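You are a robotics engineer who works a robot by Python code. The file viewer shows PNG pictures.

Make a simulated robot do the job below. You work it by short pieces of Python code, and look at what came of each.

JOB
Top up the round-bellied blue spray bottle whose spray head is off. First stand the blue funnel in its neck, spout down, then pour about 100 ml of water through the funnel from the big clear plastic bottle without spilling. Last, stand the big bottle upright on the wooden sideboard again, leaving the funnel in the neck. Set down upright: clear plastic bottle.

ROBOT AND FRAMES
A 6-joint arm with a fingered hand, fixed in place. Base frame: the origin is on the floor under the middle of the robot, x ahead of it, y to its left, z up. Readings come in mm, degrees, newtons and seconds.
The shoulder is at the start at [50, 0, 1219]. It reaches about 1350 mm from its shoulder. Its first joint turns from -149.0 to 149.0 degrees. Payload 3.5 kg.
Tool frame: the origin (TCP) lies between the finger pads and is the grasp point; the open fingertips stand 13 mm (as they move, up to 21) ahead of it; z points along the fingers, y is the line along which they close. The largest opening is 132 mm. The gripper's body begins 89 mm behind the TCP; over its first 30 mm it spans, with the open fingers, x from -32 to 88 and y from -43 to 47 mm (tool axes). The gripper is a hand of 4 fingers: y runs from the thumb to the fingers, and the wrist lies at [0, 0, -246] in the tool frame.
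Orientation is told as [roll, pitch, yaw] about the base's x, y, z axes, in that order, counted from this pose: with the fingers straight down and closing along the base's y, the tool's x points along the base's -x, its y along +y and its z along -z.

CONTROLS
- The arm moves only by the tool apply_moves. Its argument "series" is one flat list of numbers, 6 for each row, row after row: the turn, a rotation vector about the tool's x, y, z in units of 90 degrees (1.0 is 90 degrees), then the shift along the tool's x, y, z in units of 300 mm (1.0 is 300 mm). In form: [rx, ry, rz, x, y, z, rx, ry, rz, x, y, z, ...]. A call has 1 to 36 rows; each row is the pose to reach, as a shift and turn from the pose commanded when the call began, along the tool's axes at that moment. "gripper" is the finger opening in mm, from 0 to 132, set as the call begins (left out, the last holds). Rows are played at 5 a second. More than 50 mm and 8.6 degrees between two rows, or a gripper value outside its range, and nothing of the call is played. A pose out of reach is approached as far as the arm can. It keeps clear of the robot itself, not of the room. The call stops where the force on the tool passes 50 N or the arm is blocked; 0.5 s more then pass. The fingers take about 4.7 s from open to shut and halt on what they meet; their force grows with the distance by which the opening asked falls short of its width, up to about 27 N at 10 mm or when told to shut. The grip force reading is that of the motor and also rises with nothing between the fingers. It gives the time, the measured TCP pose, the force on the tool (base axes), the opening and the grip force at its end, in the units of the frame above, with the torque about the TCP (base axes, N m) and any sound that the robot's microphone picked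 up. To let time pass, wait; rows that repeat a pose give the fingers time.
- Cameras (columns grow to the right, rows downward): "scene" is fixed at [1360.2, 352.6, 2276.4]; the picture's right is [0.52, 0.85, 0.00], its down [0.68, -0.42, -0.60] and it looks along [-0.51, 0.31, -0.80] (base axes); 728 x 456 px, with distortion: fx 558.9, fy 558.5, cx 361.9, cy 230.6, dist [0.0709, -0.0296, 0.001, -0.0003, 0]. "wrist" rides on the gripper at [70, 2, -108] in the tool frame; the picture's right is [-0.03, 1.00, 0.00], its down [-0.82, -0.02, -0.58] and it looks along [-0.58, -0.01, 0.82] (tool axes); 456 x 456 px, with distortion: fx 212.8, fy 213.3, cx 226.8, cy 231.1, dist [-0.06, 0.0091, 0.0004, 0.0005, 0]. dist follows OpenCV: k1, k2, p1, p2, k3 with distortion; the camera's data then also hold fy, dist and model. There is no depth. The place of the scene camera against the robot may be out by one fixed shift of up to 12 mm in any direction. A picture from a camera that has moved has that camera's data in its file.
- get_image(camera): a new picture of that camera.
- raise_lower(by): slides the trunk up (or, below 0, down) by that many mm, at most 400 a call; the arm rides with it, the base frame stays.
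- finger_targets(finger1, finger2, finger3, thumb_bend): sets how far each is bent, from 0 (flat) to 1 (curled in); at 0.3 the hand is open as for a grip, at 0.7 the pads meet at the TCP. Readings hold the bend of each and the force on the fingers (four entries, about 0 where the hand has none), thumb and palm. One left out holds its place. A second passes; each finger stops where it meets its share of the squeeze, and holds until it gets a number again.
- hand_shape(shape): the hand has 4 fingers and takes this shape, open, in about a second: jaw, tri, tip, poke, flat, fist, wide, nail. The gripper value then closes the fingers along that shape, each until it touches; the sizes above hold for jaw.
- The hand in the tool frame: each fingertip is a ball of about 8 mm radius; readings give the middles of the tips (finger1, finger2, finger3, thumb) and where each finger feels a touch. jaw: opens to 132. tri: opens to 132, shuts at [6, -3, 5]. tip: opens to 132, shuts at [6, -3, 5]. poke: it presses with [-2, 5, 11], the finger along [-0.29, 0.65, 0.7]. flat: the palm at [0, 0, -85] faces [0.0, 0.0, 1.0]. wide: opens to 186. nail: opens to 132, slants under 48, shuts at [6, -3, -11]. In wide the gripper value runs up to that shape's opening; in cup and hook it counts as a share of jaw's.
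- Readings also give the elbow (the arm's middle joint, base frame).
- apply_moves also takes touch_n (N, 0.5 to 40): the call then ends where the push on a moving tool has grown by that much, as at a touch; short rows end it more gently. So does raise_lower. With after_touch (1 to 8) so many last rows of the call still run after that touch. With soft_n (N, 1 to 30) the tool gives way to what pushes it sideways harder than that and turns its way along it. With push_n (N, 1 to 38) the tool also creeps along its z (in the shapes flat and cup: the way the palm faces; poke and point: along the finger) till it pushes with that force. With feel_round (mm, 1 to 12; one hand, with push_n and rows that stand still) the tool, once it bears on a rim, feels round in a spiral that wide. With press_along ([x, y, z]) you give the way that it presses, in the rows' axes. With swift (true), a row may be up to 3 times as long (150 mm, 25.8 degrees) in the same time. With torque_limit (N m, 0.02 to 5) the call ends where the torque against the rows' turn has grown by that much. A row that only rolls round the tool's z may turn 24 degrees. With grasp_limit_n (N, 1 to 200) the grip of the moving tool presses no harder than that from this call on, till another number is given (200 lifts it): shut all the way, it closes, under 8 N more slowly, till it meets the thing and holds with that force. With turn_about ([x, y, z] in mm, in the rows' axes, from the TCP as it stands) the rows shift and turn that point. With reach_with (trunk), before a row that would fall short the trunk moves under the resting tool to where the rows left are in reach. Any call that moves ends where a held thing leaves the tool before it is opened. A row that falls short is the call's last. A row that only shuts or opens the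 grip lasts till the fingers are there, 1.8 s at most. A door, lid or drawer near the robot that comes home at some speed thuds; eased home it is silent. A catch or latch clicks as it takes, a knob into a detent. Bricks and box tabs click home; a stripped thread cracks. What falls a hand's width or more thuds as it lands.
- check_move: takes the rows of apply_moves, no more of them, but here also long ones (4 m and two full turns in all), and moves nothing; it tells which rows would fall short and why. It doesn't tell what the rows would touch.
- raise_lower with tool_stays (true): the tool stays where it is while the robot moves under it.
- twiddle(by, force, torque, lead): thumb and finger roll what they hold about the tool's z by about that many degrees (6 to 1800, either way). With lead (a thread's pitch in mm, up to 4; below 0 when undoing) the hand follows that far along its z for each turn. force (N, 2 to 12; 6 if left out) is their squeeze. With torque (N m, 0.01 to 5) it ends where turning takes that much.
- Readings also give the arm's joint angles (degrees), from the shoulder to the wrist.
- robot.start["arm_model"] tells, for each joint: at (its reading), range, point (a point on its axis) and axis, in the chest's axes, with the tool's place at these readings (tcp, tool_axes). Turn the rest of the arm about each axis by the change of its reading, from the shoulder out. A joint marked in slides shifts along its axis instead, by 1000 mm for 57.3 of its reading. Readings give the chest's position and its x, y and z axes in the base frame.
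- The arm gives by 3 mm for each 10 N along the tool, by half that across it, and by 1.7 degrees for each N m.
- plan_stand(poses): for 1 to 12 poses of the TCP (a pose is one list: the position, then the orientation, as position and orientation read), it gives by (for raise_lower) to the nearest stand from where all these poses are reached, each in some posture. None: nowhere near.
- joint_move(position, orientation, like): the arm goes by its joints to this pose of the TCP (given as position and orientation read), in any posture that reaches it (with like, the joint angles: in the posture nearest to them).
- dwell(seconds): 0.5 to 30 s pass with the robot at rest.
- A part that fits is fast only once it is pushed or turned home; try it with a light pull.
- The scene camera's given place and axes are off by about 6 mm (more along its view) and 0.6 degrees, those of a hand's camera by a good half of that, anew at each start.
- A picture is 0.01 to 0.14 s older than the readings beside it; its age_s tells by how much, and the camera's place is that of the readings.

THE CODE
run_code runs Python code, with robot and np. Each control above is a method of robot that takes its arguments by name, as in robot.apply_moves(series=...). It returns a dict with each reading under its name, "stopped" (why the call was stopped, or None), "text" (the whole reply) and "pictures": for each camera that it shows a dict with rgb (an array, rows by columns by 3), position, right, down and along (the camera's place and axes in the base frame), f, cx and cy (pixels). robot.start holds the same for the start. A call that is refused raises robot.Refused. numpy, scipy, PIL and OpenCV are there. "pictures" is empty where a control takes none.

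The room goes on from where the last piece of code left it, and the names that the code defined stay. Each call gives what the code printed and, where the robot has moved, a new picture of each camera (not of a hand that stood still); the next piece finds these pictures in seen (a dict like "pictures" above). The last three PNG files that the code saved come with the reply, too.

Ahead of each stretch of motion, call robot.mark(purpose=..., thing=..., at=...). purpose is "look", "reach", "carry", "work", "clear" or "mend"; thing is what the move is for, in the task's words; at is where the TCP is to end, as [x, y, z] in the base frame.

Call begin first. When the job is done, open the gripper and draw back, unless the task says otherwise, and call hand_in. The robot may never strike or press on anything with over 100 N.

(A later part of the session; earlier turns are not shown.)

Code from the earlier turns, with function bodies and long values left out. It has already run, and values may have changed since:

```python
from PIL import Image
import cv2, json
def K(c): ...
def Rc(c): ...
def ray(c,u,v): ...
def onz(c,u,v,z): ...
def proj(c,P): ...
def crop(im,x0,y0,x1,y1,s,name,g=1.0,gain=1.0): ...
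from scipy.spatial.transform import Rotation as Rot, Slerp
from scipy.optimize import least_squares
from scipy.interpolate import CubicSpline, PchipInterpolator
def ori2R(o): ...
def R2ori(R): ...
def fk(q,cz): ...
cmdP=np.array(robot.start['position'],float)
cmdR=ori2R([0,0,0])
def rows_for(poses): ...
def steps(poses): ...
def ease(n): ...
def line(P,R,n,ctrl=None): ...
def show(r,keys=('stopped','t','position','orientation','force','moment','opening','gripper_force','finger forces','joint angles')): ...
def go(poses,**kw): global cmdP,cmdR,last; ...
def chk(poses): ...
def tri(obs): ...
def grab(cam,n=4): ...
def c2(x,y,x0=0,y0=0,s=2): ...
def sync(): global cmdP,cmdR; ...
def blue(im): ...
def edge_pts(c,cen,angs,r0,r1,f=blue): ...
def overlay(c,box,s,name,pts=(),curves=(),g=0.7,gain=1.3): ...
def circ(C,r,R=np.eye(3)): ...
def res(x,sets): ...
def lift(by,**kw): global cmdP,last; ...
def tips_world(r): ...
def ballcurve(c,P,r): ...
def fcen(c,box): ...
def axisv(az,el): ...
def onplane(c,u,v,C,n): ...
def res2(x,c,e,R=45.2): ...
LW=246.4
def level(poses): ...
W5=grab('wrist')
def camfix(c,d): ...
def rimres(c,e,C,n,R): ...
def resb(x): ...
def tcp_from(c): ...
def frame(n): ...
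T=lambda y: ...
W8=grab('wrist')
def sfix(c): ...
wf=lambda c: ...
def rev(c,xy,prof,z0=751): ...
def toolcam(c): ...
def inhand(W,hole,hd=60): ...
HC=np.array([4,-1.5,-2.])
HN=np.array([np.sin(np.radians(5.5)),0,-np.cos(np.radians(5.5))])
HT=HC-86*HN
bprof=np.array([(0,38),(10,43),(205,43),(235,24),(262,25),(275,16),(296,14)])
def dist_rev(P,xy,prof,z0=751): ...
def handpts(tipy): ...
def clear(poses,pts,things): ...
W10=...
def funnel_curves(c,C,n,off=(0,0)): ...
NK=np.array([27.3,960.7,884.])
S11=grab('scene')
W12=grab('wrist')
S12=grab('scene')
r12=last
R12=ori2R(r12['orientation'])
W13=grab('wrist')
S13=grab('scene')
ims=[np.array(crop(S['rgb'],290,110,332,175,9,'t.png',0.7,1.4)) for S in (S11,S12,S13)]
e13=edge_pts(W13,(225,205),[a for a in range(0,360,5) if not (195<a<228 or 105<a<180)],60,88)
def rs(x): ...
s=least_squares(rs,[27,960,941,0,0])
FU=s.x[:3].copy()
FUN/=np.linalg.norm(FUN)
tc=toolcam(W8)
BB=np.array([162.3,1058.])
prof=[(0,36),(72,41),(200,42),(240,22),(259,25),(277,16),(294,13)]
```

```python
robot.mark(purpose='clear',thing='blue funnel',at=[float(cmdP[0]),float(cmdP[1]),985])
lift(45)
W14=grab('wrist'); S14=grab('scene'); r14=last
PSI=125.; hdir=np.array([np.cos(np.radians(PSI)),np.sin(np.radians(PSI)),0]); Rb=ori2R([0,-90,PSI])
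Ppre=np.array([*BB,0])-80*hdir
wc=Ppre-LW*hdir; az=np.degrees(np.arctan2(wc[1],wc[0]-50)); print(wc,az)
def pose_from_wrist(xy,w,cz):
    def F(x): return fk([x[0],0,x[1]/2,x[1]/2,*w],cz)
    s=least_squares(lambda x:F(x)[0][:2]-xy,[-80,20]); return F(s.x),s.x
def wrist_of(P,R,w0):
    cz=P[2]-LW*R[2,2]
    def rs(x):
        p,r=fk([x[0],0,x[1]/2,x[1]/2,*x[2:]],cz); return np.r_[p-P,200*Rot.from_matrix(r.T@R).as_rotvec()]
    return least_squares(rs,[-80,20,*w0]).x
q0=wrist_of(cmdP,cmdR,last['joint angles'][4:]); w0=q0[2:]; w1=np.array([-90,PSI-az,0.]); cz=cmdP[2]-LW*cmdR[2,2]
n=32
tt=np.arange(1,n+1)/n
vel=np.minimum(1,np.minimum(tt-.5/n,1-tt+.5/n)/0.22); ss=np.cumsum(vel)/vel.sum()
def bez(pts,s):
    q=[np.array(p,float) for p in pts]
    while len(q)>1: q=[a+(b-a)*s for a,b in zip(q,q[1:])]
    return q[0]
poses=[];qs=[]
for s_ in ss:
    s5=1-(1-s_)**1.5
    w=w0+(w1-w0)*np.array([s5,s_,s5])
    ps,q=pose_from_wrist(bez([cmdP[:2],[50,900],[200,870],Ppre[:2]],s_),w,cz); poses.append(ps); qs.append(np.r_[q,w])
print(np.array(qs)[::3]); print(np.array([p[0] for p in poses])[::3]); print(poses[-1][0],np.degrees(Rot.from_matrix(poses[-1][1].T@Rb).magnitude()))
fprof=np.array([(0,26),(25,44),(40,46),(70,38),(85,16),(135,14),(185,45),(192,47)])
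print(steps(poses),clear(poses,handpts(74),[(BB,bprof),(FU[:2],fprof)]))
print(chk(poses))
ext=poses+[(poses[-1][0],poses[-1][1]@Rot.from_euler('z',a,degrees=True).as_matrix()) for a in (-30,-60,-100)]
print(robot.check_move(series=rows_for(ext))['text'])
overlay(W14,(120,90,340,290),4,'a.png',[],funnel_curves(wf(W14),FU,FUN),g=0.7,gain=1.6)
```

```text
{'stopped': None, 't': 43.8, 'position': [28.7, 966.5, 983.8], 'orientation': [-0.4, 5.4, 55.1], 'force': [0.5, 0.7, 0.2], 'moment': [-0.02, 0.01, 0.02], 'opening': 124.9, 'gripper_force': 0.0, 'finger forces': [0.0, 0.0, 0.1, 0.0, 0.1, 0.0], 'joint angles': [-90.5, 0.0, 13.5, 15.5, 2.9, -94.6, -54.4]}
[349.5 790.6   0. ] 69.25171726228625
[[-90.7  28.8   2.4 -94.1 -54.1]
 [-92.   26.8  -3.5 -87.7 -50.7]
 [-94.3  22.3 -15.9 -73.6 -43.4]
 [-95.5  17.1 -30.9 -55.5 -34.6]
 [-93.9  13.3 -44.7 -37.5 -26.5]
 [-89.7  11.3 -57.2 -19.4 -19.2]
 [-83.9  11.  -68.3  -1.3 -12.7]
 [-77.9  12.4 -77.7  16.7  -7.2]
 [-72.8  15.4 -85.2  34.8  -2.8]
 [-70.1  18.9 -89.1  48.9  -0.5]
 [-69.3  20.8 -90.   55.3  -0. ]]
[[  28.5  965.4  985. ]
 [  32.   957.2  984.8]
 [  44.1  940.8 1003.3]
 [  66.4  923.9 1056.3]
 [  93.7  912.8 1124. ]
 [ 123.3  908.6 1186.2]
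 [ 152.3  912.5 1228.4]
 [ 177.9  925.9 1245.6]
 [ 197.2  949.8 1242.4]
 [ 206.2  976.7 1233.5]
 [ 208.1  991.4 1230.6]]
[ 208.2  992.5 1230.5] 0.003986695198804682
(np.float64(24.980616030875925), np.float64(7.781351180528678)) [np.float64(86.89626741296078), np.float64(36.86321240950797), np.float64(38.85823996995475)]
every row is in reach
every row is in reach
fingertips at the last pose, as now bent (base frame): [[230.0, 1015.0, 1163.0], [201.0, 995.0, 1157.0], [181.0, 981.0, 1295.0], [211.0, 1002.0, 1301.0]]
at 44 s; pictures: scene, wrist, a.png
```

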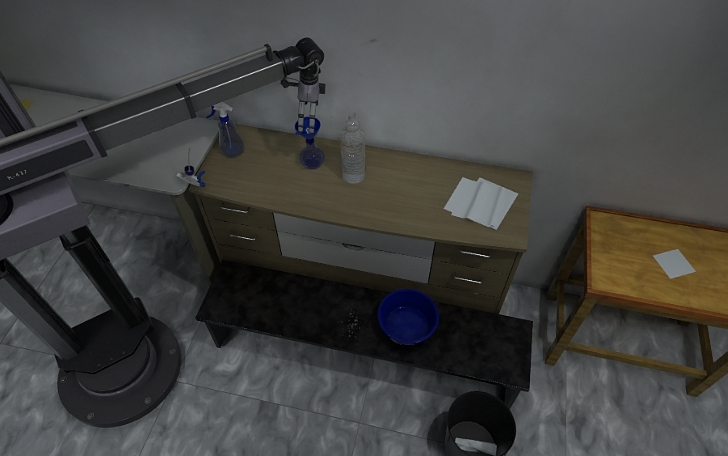

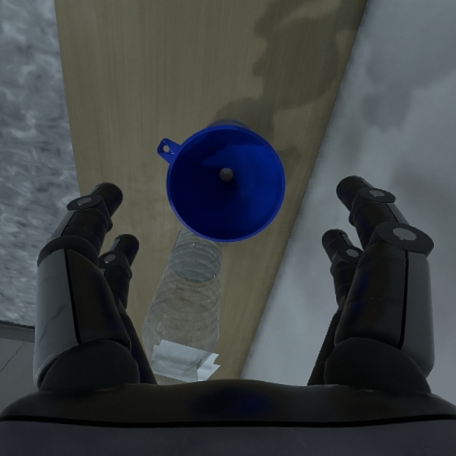

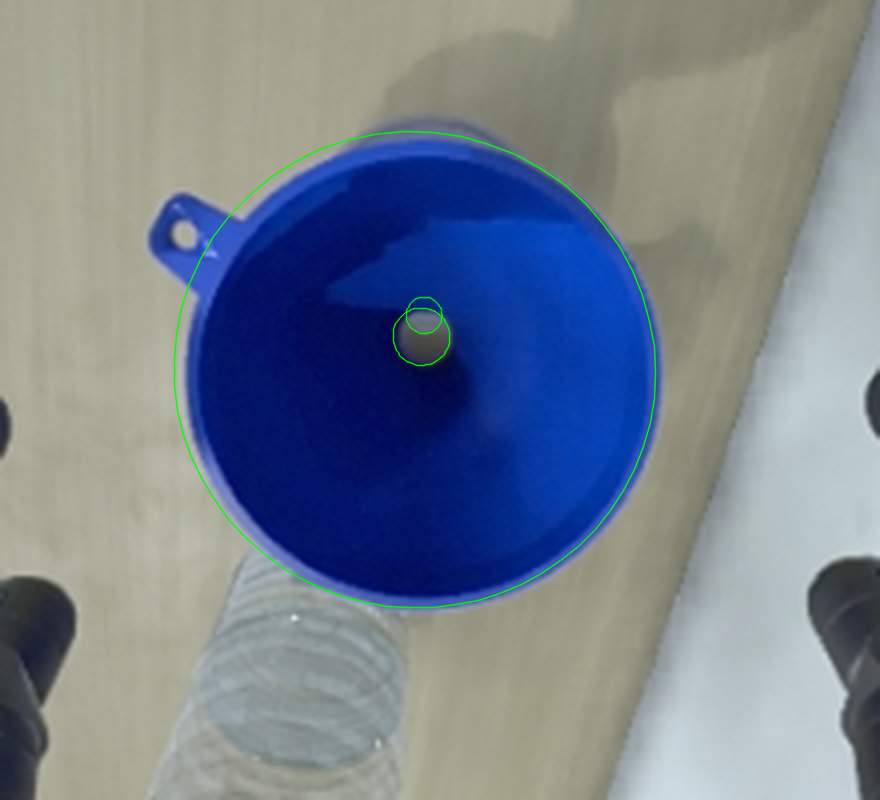

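```python
poses=[];qs=[]
for s_ in ss:
    s5=1-(1-s_)**1.3
    w=w0+(w1-w0)*np.array([s5,s_,s5])
    ps,q=pose_from_wrist(bez([cmdP[:2],[150,915],[220,940],Ppre[:2]],s_),w,cz); poses.append(ps); qs.append(np.r_[q,w])
print(np.array(qs)[::3])
cl=clear(poses,handpts(74),[(BB,bprof),(FU[:2],fprof)]); print(steps(poses),cl)
ext=poses+[(poses[-1][0],poses[-1][1]@Rot.from_euler('z',a,degrees=True).as_matrix()) for a in (-30,-60,-100)]
msg=chk(ext); print(msg)
if msg.startswith('every') and min(cl)>28:
    robot.mark(purpose='reach',thing='big clear plastic bottle',at=[157.7,1064.6,866])
    r=go(poses,gripper=132); print(r['text'])
```

```text
[[-90.6  28.8   2.4 -94.1 -54.1]
 [-91.   26.9  -2.7 -87.7 -51.1]
 [-91.8  22.8 -13.7 -73.6 -44.7]
 [-91.9  18.3 -27.2 -55.5 -36.8]
 [-90.2  15.  -40.1 -37.5 -29.2]
 [-86.7  13.4 -52.3 -19.4 -22.1]
 [-82.   13.2 -63.6  -1.3 -15.4]
 [-77.   14.4 -73.9  16.7  -9.4]
 [-72.6  16.8 -82.8  34.8  -4.2]
 [-70.1  19.4 -88.3  48.9  -1. ]
 [-69.3  20.8 -90.   55.3  -0. ]]
(np.float64(24.73501710291687), np.float64(7.4852998886930795)) [np.float64(86.49057227618763), np.float64(29.445407074348182), np.float64(39.40106144589993)]
every row is in reach
{'stopped': None, 't': 50.6, 'position': [208.9, 993.5, 1230.0], 'orientation': [-16.3, -89.9, 141.0], 'force': [0.0, 0.1, 0.2], 'moment': [-0.01, 0.03, -0.02], 'opening': 131.9, 'gripper_force': 0.0, 'finger forces': [0.0, 0.1, 0.1, 0.0, 0.0, 0.0], 'joint angles': [-69.3, 0.0, 9.6, 11.3, -90.1, 55.5, 0.0]}
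t: 50.6
position: [208.9, 993.5, 1230.0]
orientation: [-16.3, -89.9, 141.0]
force: [0.0, 0.1, 0.2]
moment: [-0.01, 0.03, -0.02]
opening: 131.9
gripper_force: 0.0
shape: jaw
bend: [0.3, 0.3, 0.3, 0.3]
finger forces: [0.0, 0.1, 0.1, 0.0, 0.0, 0.0]
fingertips: [[18.2, 74.1, 5.2], [-18.4, 73.8, 5.6], [-18.2, -73.9, 5.7], [18.3, -73.9, 5.6]]
joint angles: [-69.3, 0.0, 9.6, 11.3, -90.1, 55.5, 0.0]
elbow: [315.0, 697.1, 1231.5]
joints allow a turn about the tool's z of: [170.0, -170.0]
trunk travel left (down, up): [-894.0, 76.0]
chest position: [1.0, 0.9, 1229.2]
chest axes: [[1.0, 0.0, 0.0], [0.0, 1.0, 0.0], [0.0, 0.0, 1.0]]
at 51 s; pictures: scene, wrist
```

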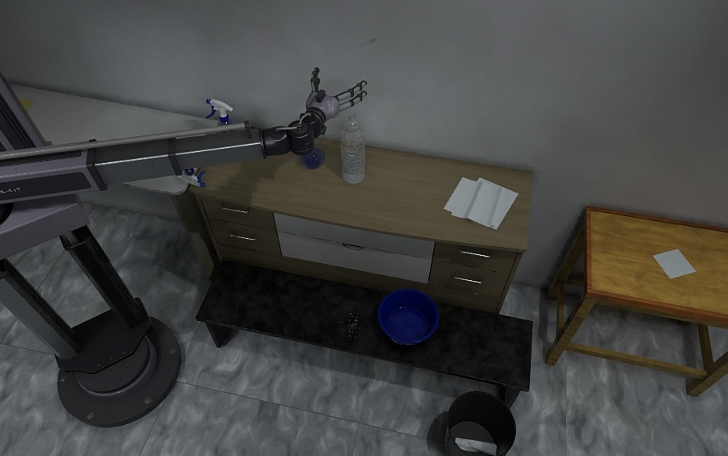

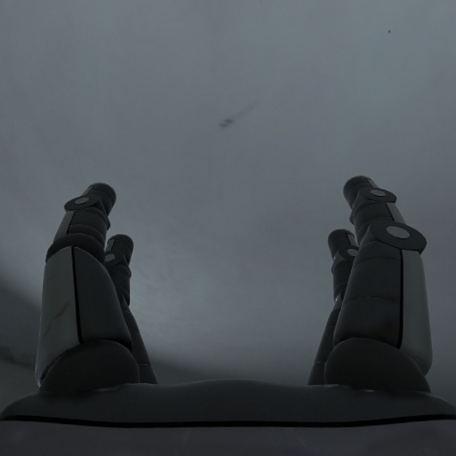

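```python
lift(-362)
W15=grab('wrist'); S15=grab('scene'); r15=last
prof=[(0,36),(75,41),(205,42),(240,22),(259,25),(278,16),(296,13)]
overlay(W15,(0,0,456,456),2,'a.png',[],rev(wf(W15),BB,prof)+funnel_curves(wf(W15),FU,FUN))
overlay(W15,(140,20,320,380),3,'b.png',g=1.3,gain=1.8)
overlay(S15,(275,100,385,200),9,'c.png')
```

```text
{'stopped': None, 't': 55.0, 'position': [209.3, 993.2, 868.0], 'orientation': [-147.8, -89.9, -87.5], 'force': [0.2, 0.4, -0.1], 'moment': [0.01, 0.02, 0.02], 'opening': 131.9, 'gripper_force': 0.0, 'finger forces': [0.0, 0.1, 0.0, 0.0, 0.1, 0.0], 'joint angles': [-69.3, 0.0, 9.6, 11.3, -89.9, 55.5, -0.1]}
at 55 s; pictures: scene, wrist, a.png, b.png, c.png
```

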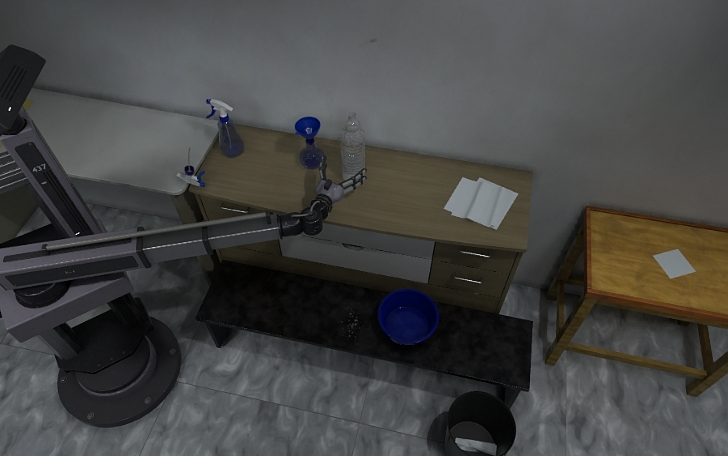

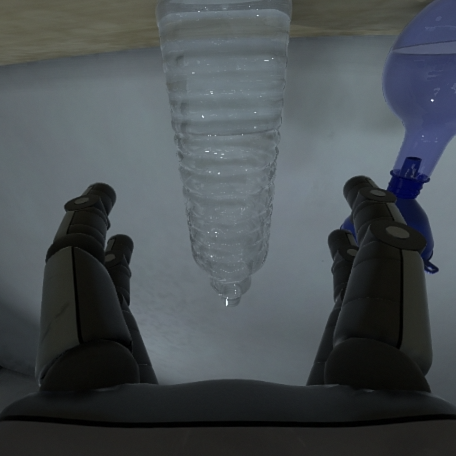

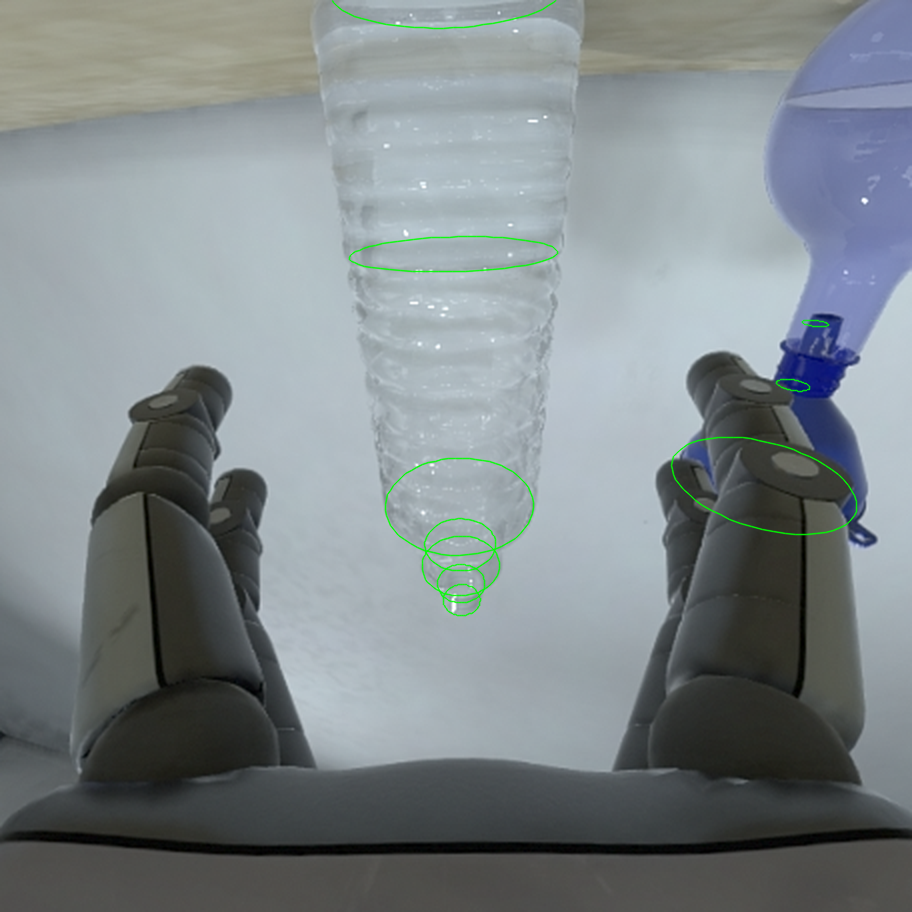

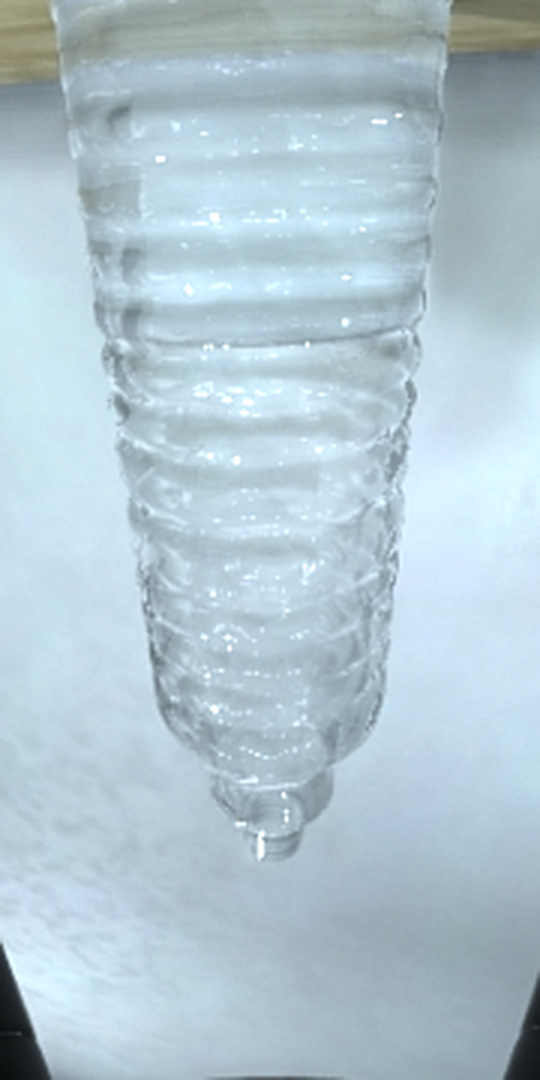

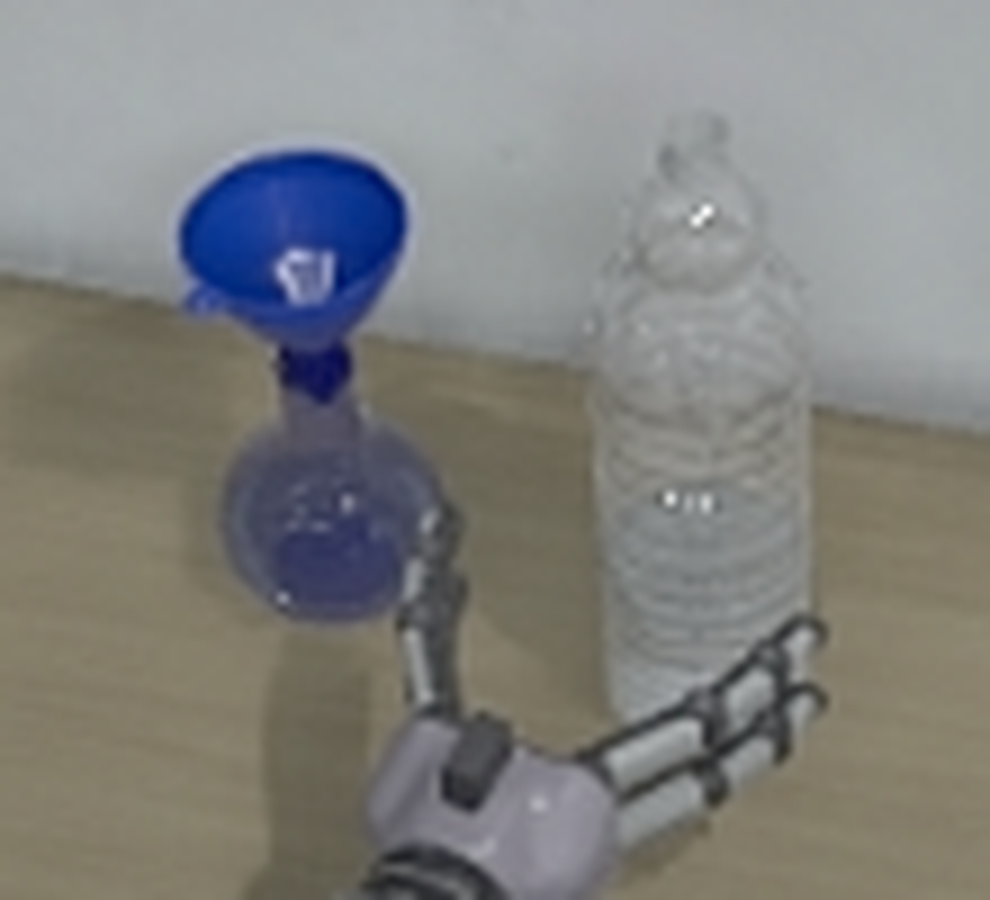

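```python
e14=edge_pts(W14,(225.5,183),[a for a in range(0,360,5) if not (195<a<228 or 125<a<175)],45,70)
def rs(x):
    n=np.array([x[3],x[4],1]); n/=np.linalg.norm(n)
    return np.concatenate([rimres(wf(W13),e13,x[:3],n,45.0),rimres(wf(W14),e14,x[:3],n,45.0),3*(proj(wf(W13),x[:3]-57*n)[0]-c2(424,355,120,100,4)),3*(proj(wf(W14),x[:3]-57*n)[0]-c2(426,338,120,90,4))])
s=least_squares(rs,[27,960,941,0,0],loss='soft_l1'); print('funnel',s.x[:3],np.degrees(s.x[3:]),s.fun.std()); FU=s.x[:3].copy(); FUN=np.array([s.x[3],s.x[4],1]); FUN/=np.linalg.norm(FUN)
print('neck',tri([(wf(W10),*c2(646,419,140,40,5)),(wf(W15),*c2(805,386))]))
print('tip',tri([(wf(W10),*c2(591,390,140,40,5)),(wf(W15),*c2(828,319))]))
print('mouth',tri([(wf(W10),*c2(450,830,160,270,8)),(wf(W15),*c2(271,836,140,20,3))]))
print(tcp_from(W15)[0],r15['position'])
overlay(W15,(366,0,456,210),5,'a.png',g=1,gain=1.8)
overlay(W15,(145,0,305,160),6,'b.png',g=1.3,gain=1.8)
overlay(W15,(170,190,290,315),8,'c.png',g=1.5,gain=2)
```

```text
funnel [ 26.5 961.2 942. ] [-2.3 -2.5] 0.9766526724697454
neck (array([ 28.1, 959.7, 885.9]), array([1.6, 1.6]))
tip (array([ 32.6, 956.3, 852.6]), array([3.3, 3.3]))
mouth (array([ 162.6, 1058.5, 1045.9]), array([0.5, 0.5]))
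[208.3 992.7 867.8] [209.3, 993.2, 868.0]
at 55 s; pictures: a.png, b.png, c.png
```

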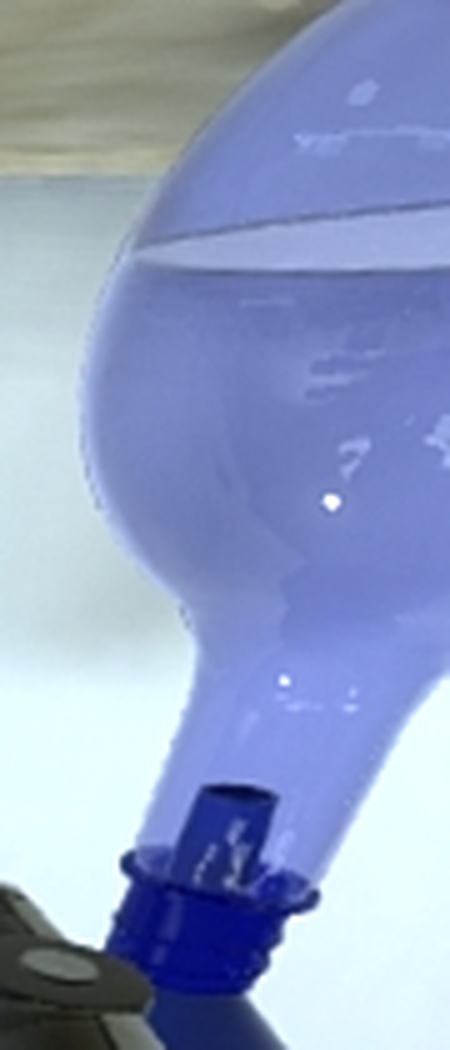

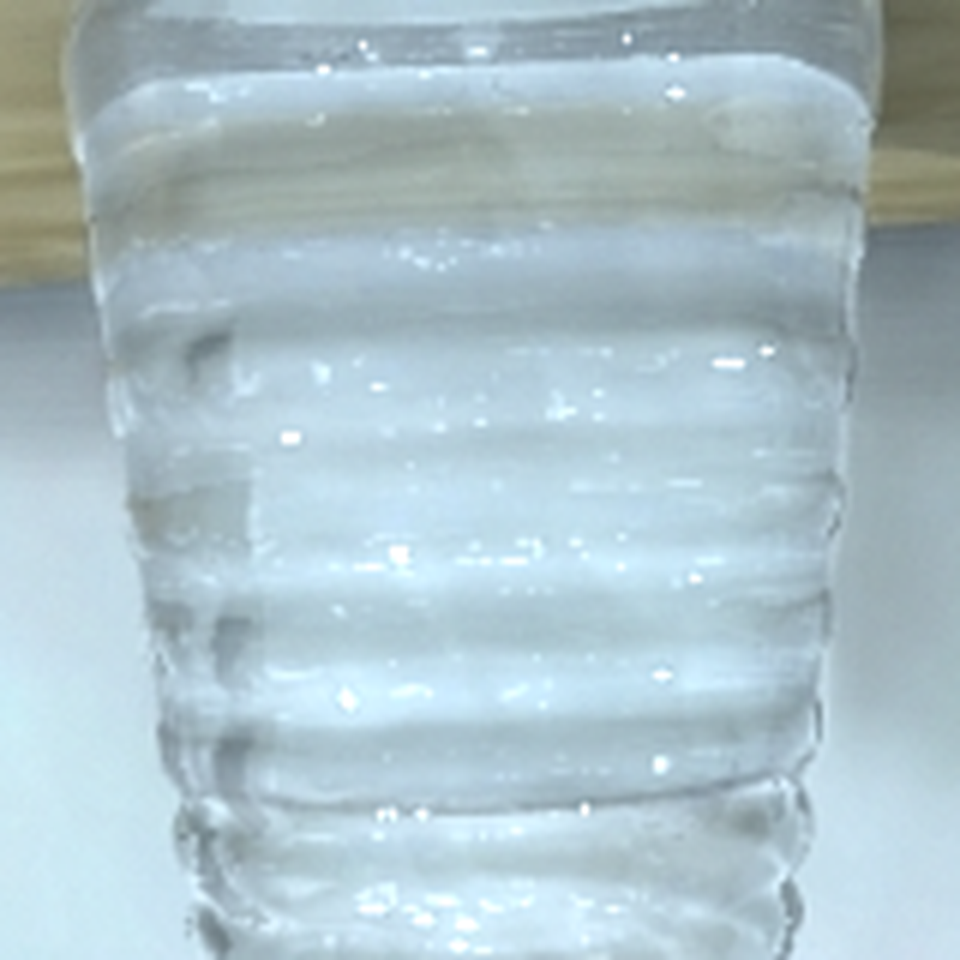

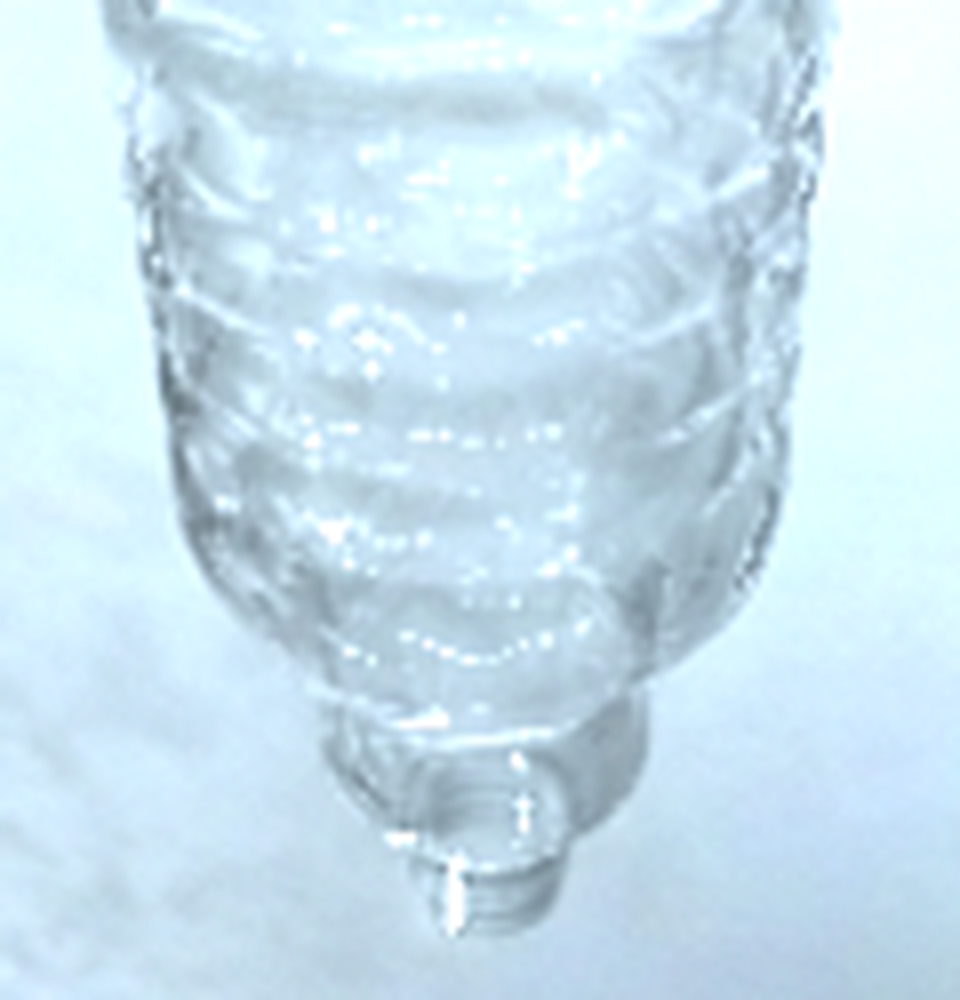

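```python
def sil_profile(c,pts,xy,zz):
    pts=np.array(pts,float); t=np.r_[0,np.cumsum(np.linalg.norm(np.diff(pts,axis=0),axis=1))]
    P=PchipInterpolator(t,pts)(np.linspace(0,t[-1],600)); o=np.array(c['position']); out=np.full(len(zz),1e9)
    for u,v in P:
        d=ray(c,u,v); lam=(zz-o[2])/d[2]; rho=np.linalg.norm(o[:2]+lam[:,None]*d[:2]-xy,axis=1); rho[lam<0]=1e9; out=np.minimum(out,rho)
    return out
c15=wf(W15)
nk=onz(c15,*c2(220,882,366,0,5),870); print(nk)
def axis_xy(c,u,v,guess):
    d=ray(c,u,v)[:2]; d/=np.linalg.norm(d); o=np.array(c['position'][:2]); return o+d*((guess-o)@d)
SP=axis_xy(c15,*c2(220,882,366,0,5),NK[:2]); print('SP',SP)
sil=[c2(a,b,366,0,5) for a,b in [(345,0),(270,58),(200,133),(160,185),(125,245),(95,320),(82,400),(88,480),(120,550),(175,600),(195,650),(185,720),(160,790),(135,845)]]
zs=np.arange(755,870,2.); sr=sil_profile(c15,sil,SP,zs); print(np.c_[zs-751,sr][::3].T)
wl=[c2(a,b,366,0,5) for a,b in [(133,256),(180,241),(250,227),(350,212),(448,199),(180,266),(250,270),(350,272),(448,270)]]
def ringfit(c,pts,xy,z0,r0,fixr=False):
    def rs(x):
        a=np.linspace(0,2*np.pi,1500); r=r0 if fixr else x[1]
        q=proj(c,np.c_[xy[0]+r*np.cos(a),xy[1]+r*np.sin(a),0*a+x[0]])
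        return [np.linalg.norm(q-p,axis=1).min() for p in pts]
    from scipy.optimize import minimize
    s=minimize(lambda x:np.sum(np.square(rs(x))),[z0,r0],method='Nelder-Mead',options=dict(initial_simplex=[[z0,r0],[z0+2,r0],[z0,r0+2]])); return s.x,np.sqrt(s.fun/len(pts))
print('spray water',ringfit(c15,wl,SP,785,43))
L=[c2(a,b,145,0,6) for a,b in [(75,10),(62,70),(88,200),(105,340),(125,490),(143,610),(160,740),(174,835)]]+[c2(a,b,170,190,8) for a,b in [(103,25),(128,160),(142,270),(160,380),(175,490),(205,580),(260,640),(322,690)]]
Rr=[c2(a,b,145,0,6) for a,b in [(878,5),(885,50),(868,200),(855,350),(844,490),(833,600),(823,720),(814,820)]]+[c2(a,b,170,190,8) for a,b in [(837,20),(822,150),(808,260),(798,370),(786,480),(760,575),(712,640),(648,685)]]
zb=np.arange(756,990,8.)
print(np.c_[zb-751,sil_profile(c15,L,BB,zb),sil_profile(c15,Rr,BB,zb)].T)
print('big water',ringfit(c15,[c2(a,b,145,0,6) for a,b in [(250,798),(330,808),(480,810),(560,806),(650,796),(740,783),(780,772)]],BB,826,40,True))
L10=[c2(a,b,160,270,8) for a,b in [(183,130),(195,210),(235,280),(275,322),(245,390),(233,450),(248,520),(285,580),(325,630),(325,700),(320,760),(312,825)]]
R10_=[c2(a,b,160,270,8) for a,b in [(788,130),(775,215),(735,285),(677,345),(697,410),(700,470),(675,545),(630,600),(590,640),(585,700),(587,760),(590,820)]]
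zb2=np.arange(950,1048,4.)
print(np.c_[zb2-751,sil_profile(wf(W10),L10,BB,zb2),sil_profile(wf(W10),R10_,BB,zb2)].T)
print('water disc',ringfit(wf(W14),[c2(a,b,120,90,4) for a,b in [(198,680),(235,740),(310,768),(385,738),(402,695),(370,632),(290,609),(225,630)]],BB,826,40))
```

```text
[ 24.3 959.2 870. ]
SP [ 26.8 958.6]
[[  4.   10.   16.   22.   28.   34.   40.   46.   52.   58.   64.   70.
   76.   82.   88.   94.  100.  106.  112.  118. ]
 [ 35.6  40.3  43.7  45.9  47.2  47.5  47.1  45.7  43.6  40.5  35.6  27.
   20.3  17.1  15.8  14.9  14.7  14.7  15.   19.5]]
spray water (array([776.1,  44.6]), np.float64(0.5272996030124139))
[[  5.   13.   21.   29.   37.   45.   53.   61.   69.   77.   85.   93.
  101.  109.  117.  125.  133.  141.  149.  157.  165.  173.  181.  189.
  197.  205.  213.  221.  229.  237. ]
 [ 41.8  42.5  42.   42.3  42.4  43.9  42.4  42.4  42.6  42.6  42.6  42.5
   42.5  42.4  42.3  42.1  41.9  41.6  41.6  41.8  41.9  41.9  41.9  42.1
   42.2  41.4  37.5  33.   28.6  25.8]
 [ 41.9  43.   42.6  42.6  42.8  43.9  43.1  43.   43.2  43.3  43.3  43.4
   43.3  43.3  43.3  43.2  43.2  43.2  43.1  42.9  42.9  43.1  43.2  43.3
   43.3  42.6  39.2  34.   29.8  27. ]]
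big water (array([825.7,  40.4]), np.float64(0.2581974909925241))
[[199.  203.  207.  211.  215.  219.  223.  227.  231.  235.  239.  243.
  247.  251.  255.  259.  263.  267.  271.  275.  279.  283.  287.  291.
  295. ]
 [ 43.6  42.1  41.   40.1  38.5  35.   31.8  29.   26.7  25.   24.1  24.
   24.6  25.7  26.4  25.7  23.6  20.2  16.6  14.3  13.7  13.3  13.   13.
   13.1]
 [ 43.1  42.   41.4  40.6  38.7  35.3  32.2  29.5  27.1  25.4  24.4  24.2
   24.7  25.6  25.8  25.2  23.1  19.7  15.9  13.5  12.8  12.5  12.5  12.6
   12.8]]
water disc (array([829. ,  40.1]), np.float64(1.061995791669087))
at 55 s; pictures: none, as the robot has not moved
```

```python
BB=np.array([162.2,1058.0])
Pgb=np.array([*BB,cmdP[2]])+7*hdir
robot.mark(purpose='reach',thing='big clear plastic bottle',at=[float(v) for v in Pgb])
go(level(line(Pgb,Rb,10)),gripper=120)
Wpre=grab('wrist',2); rpre=last
r=go([(cmdP,cmdR)],gripper=60,grasp_limit_n=20); print(r['text'])
W16=grab('wrist'); S16=grab('scene'); r16=last
prof=[(75,40.4),(200,42.7),(241,24),(254,26),(278,16),(295,13)]
overlay(W16,(0,0,456,456),2,'a.png',[],rev(wf(W16),BB,prof))
overlay(S16,(275,100,385,200),9,'c.png')
```

```text
{'stopped': None, 't': 57.3, 'position': [159.0, 1064.1, 867.1], 'orientation': [-128.3, -90.1, -106.8], 'force': [-0.3, -1.2, 0.7], 'moment': [0.0, 0.0, -0.02], 'opening': 118.5, 'gripper_force': 0.1, 'finger forces': [0.0, 0.0, 0.0, 0.0, 0.0, 0.0], 'joint angles': [-73.9, 0.0, 11.1, 12.8, -90.0, 50.9, -0.1]}
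{'stopped': None, 't': 58.9, 'position': [158.9, 1064.6, 867.0], 'orientation': [44.7, -89.9, 80.0], 'force': [-0.7, 0.3, 1.3], 'moment': [-0.03, -0.01, 0.0], 'opening': 69.4, 'gripper_force': 20.4, 'finger forces': [16.1, 16.5, 14.7, 0.0, 14.3, 0.0], 'joint angles': [-73.9, 0.0, 11.1, 12.8, -90.0, 50.9, 0.0]}
t: 58.9
position: [158.9, 1064.6, 867.0]
orientation: [44.7, -89.9, 80.0]
force: [-0.7, 0.3, 1.3]
mean force: [-0.24, 0.07, 0.25]
moment: [-0.03, -0.01, 0.0]
opening: 69.4
gripper_force: 20.4
shape: jaw
bend: [0.5, 0.5, 0.48, 0.48]
finger forces: [16.1, 16.5, 14.7, 0.0, 14.3, 0.0]
fingertips: [[17.8, 41.4, 5.0], [-17.7, 41.1, 5.3], [-18.1, -44.1, 5.3], [18.8, -44.4, 5.4]]
touch: [[17.5, 36.5, 4.8], [-18.0, 36.3, 4.2], [-17.8, -39.9, 2.4], [18.0, -40.4, 0.7]]
joint angles: [-73.9, 0.0, 11.1, 12.8, -90.0, 50.9, 0.0]
elbow: [269.1, 766.7, 867.6]
joints allow a turn about the tool's z of: [170.0, -170.0]
trunk travel left (down, up): [-532.0, 438.0]
chest position: [-0.9, 0.2, 867.2]
chest axes: [[1.0, 0.0, 0.0001], [0.0, 1.0, 0.0001], [-0.0001, -0.0001, 1.0]]
at 59 s; pictures: scene, wrist, a.png, c.png
```

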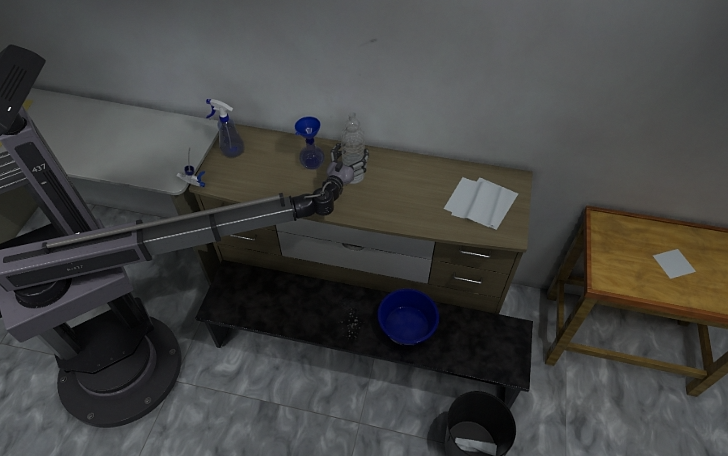

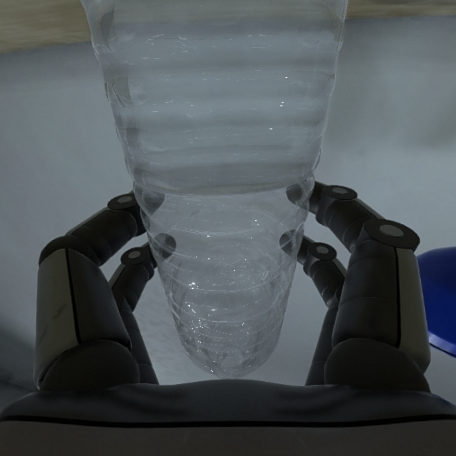

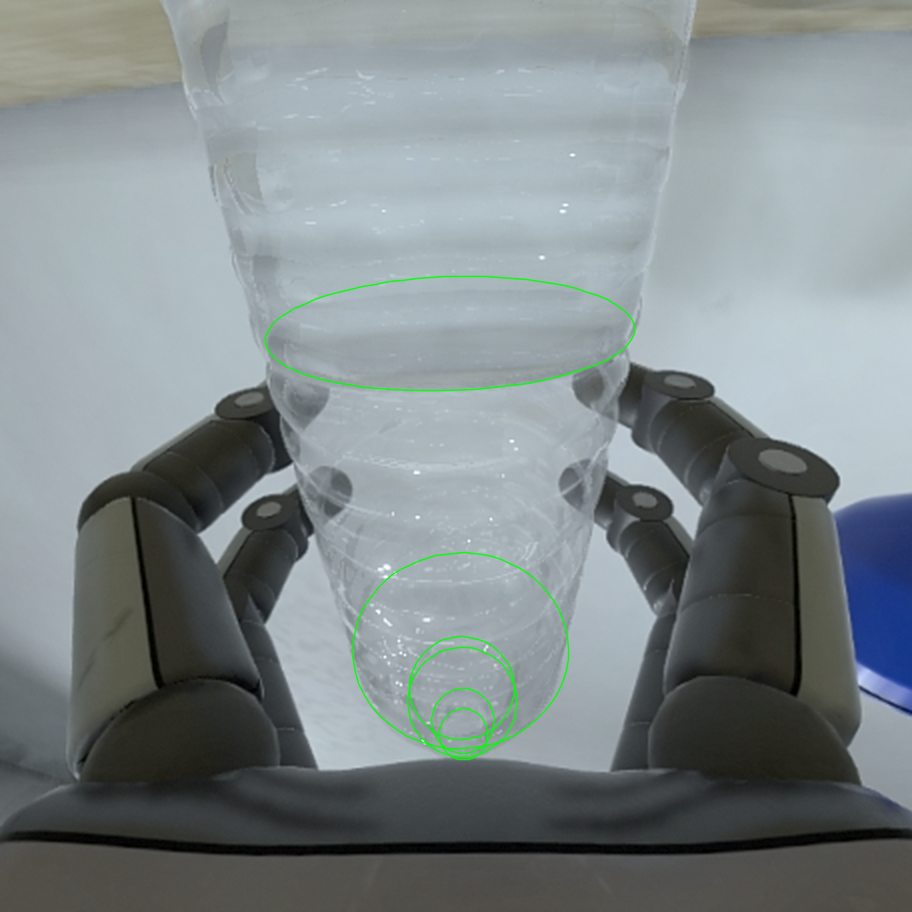

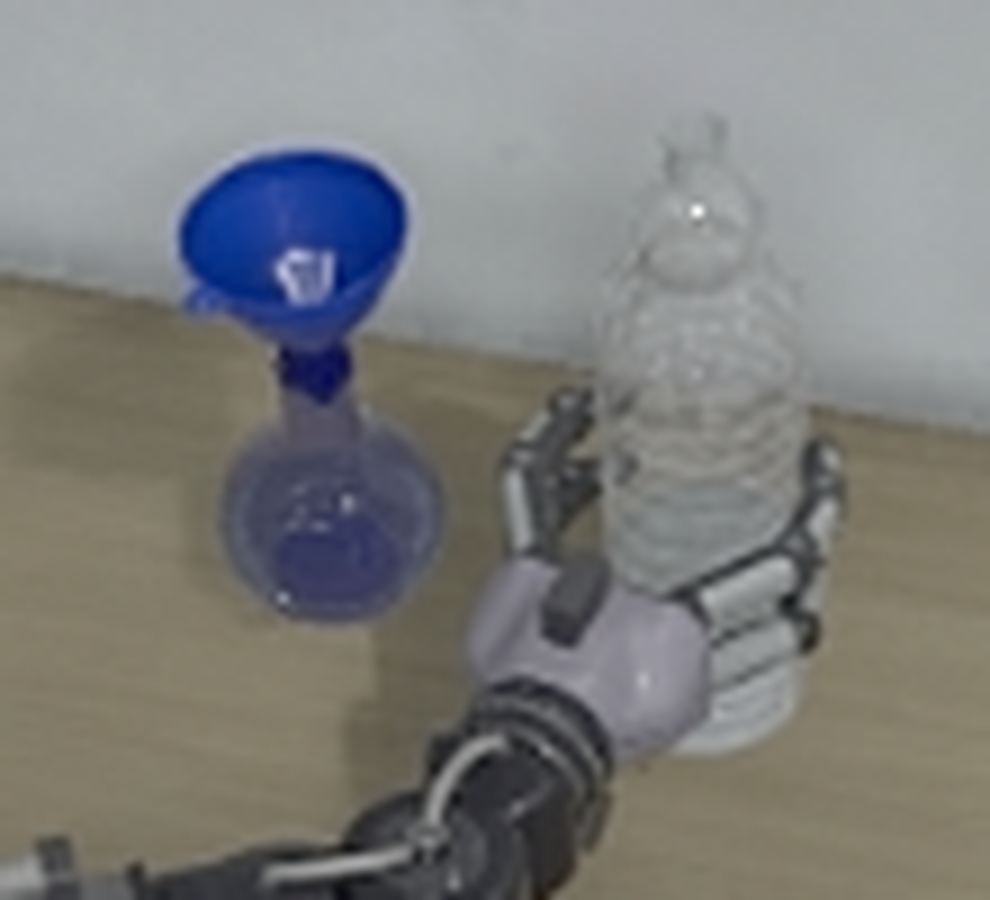

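```python
Pset=cmdP.copy(); zset=r16['position'][2]
R16=ori2R(r16['orientation'])
MO=R16.T@(np.array([*BB,1046.])-np.array(r16['position'])); print('mouth in tool',MO)
robot.mark(purpose='carry',thing='big clear plastic bottle',at=[175,1072,986])
lift(119)
d=robot.dwell(seconds=3); print(d['text']); dw0=d
W17=grab('wrist'); S17=grab('scene'); r17=d
overlay(W17,(0,0,456,456),2,'a.png',[],rev(wf(W16),BB,prof)+funnel_curves(wf(W17),FU,FUN))
iprof=np.array([(1.5,34),(6,40.3),(205,40.3),(215,37),(223,31),(231,25.5),(241,23),(254,25),(263,22),(271,15),(276,11),(295,10.8)])
zz=np.arange(2,295,1.)+.5; rin=np.interp(zz,iprof[:,0],iprof[:,1])
def vol(theta,hl,rin=rin):
    # hl: water level above the mouth centre
    t=np.radians(theta); hh=np.clip((hl-(zz-295)*np.cos(t))/np.sin(t),-rin,rin)
    return (rin**2*np.arccos(-hh/rin)+hh*np.sqrt(rin**2-hh**2)).sum()/1000
print('V0',(np.pi*rin[zz<75]**2).sum()/1000)
for th in (80,85,87,88,89,90,91,92,93,94,95): print(th,round(vol(th,-10.8*np.sin(np.radians(th)))))
```

```text
mouth in tool [-179.     1.3   -7.5]
{'stopped': None, 't': 60.8, 'position': [158.3, 1064.1, 986.8], 'orientation': [179.2, -89.9, -54.4], 'force': [0.3, -0.5, -3.3], 'moment': [0.04, 0.05, 0.01], 'opening': 69.0, 'gripper_force': 20.3, 'finger forces': [15.9, 16.2, 14.8, 0.1, 15.2, 0.0], 'joint angles': [-73.9, 0.0, 11.1, 12.8, -89.9, 50.9, -0.1]}
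t: 63.8
position: [158.3, 1064.0, 987.2]
orientation: [-177.7, -89.9, -57.5]
force: [0.1, 0.4, -3.5]
mean force: [0.03, 0.04, -4.18]
moment: [0.0, 0.01, -0.01]
opening: 69.0
gripper_force: 19.9
shape: jaw
bend: [0.5, 0.5, 0.49, 0.48]
finger forces: [16.1, 16.4, 14.8, 0.0, 15.3, 0.1]
fingertips: [[18.3, 40.4, 4.8], [-17.7, 41.1, 5.3], [-17.7, -42.6, 5.0], [19.0, -43.8, 4.7]]
touch: [[17.5, 34.5, 4.9], [-18.1, 36.8, 4.8], [-18.0, -38.7, 1.3], [18.5, -40.0, 1.1]]
joint angles: [-73.9, 0.0, 11.1, 12.8, -89.8, 50.9, -0.1]
elbow: [272.2, 767.6, 986.2]
trunk travel left (down, up): [-651.0, 319.0]
chest position: [-0.5, 0.2, 987.6]
chest axes: [[1.0, 0.0, -0.0001], [0.0, 1.0, -0.0004], [0.0001, 0.0004, 1.0]]
V0 369.7560619654843
80 935
85 675
87 559
88 500
89 443
90 386
91 331
92 277
93 227
94 179
95 137
at 64 s; pictures: scene, wrist, a.png
```

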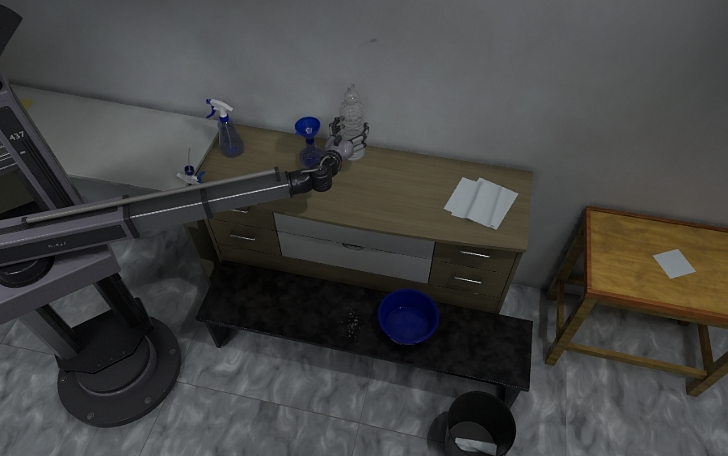

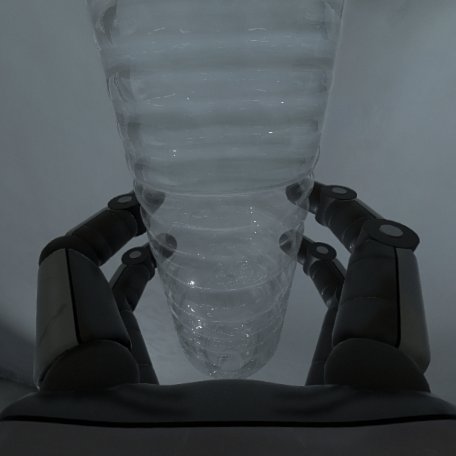

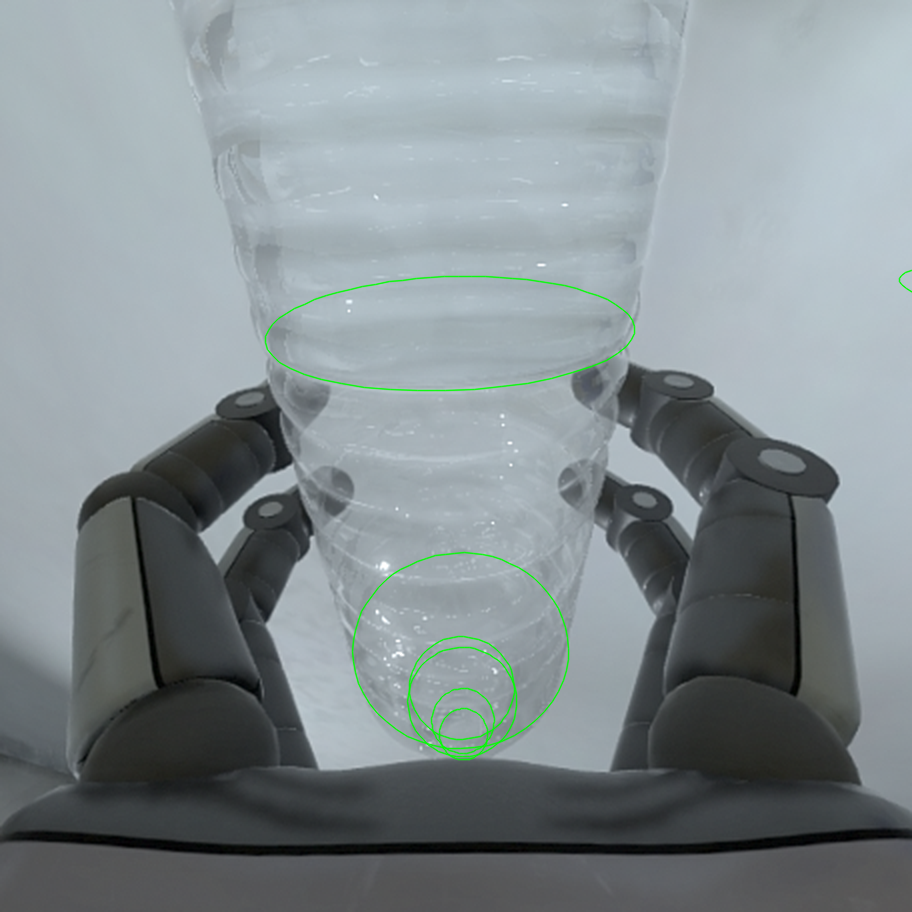

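```python
from scipy.ndimage import gaussian_filter
def enh(c,box,s,name,k=6,sig=6,curves=(),pts=()):
    im=c['rgb'].astype(float); lg=np.log(im+8); hp=lg-gaussian_filter(cv2.medianBlur(lg.astype(np.float32),5),(sig,sig,0))
    out=np.clip(128+hp*k*128,0,255); cc=dict(c); cc['rgb']=out; overlay(cc,box,s,name,pts,curves,g=1,gain=1)
W17=grab('wrist',10)
enh(W17,(70,0,370,200),4,'a.png',8)
enh(W17,(130,230,320,390),6,'b.png',5)
ims=[np.array(crop(S['rgb'],330,75,375,190,9,'t.png',1.2,1.8)) for S in (S15,S16,S17)]
Image.fromarray(np.hstack(ims)).save('c.png')
```

```text
at 64 s; pictures: b.png, t.png, c.png
```

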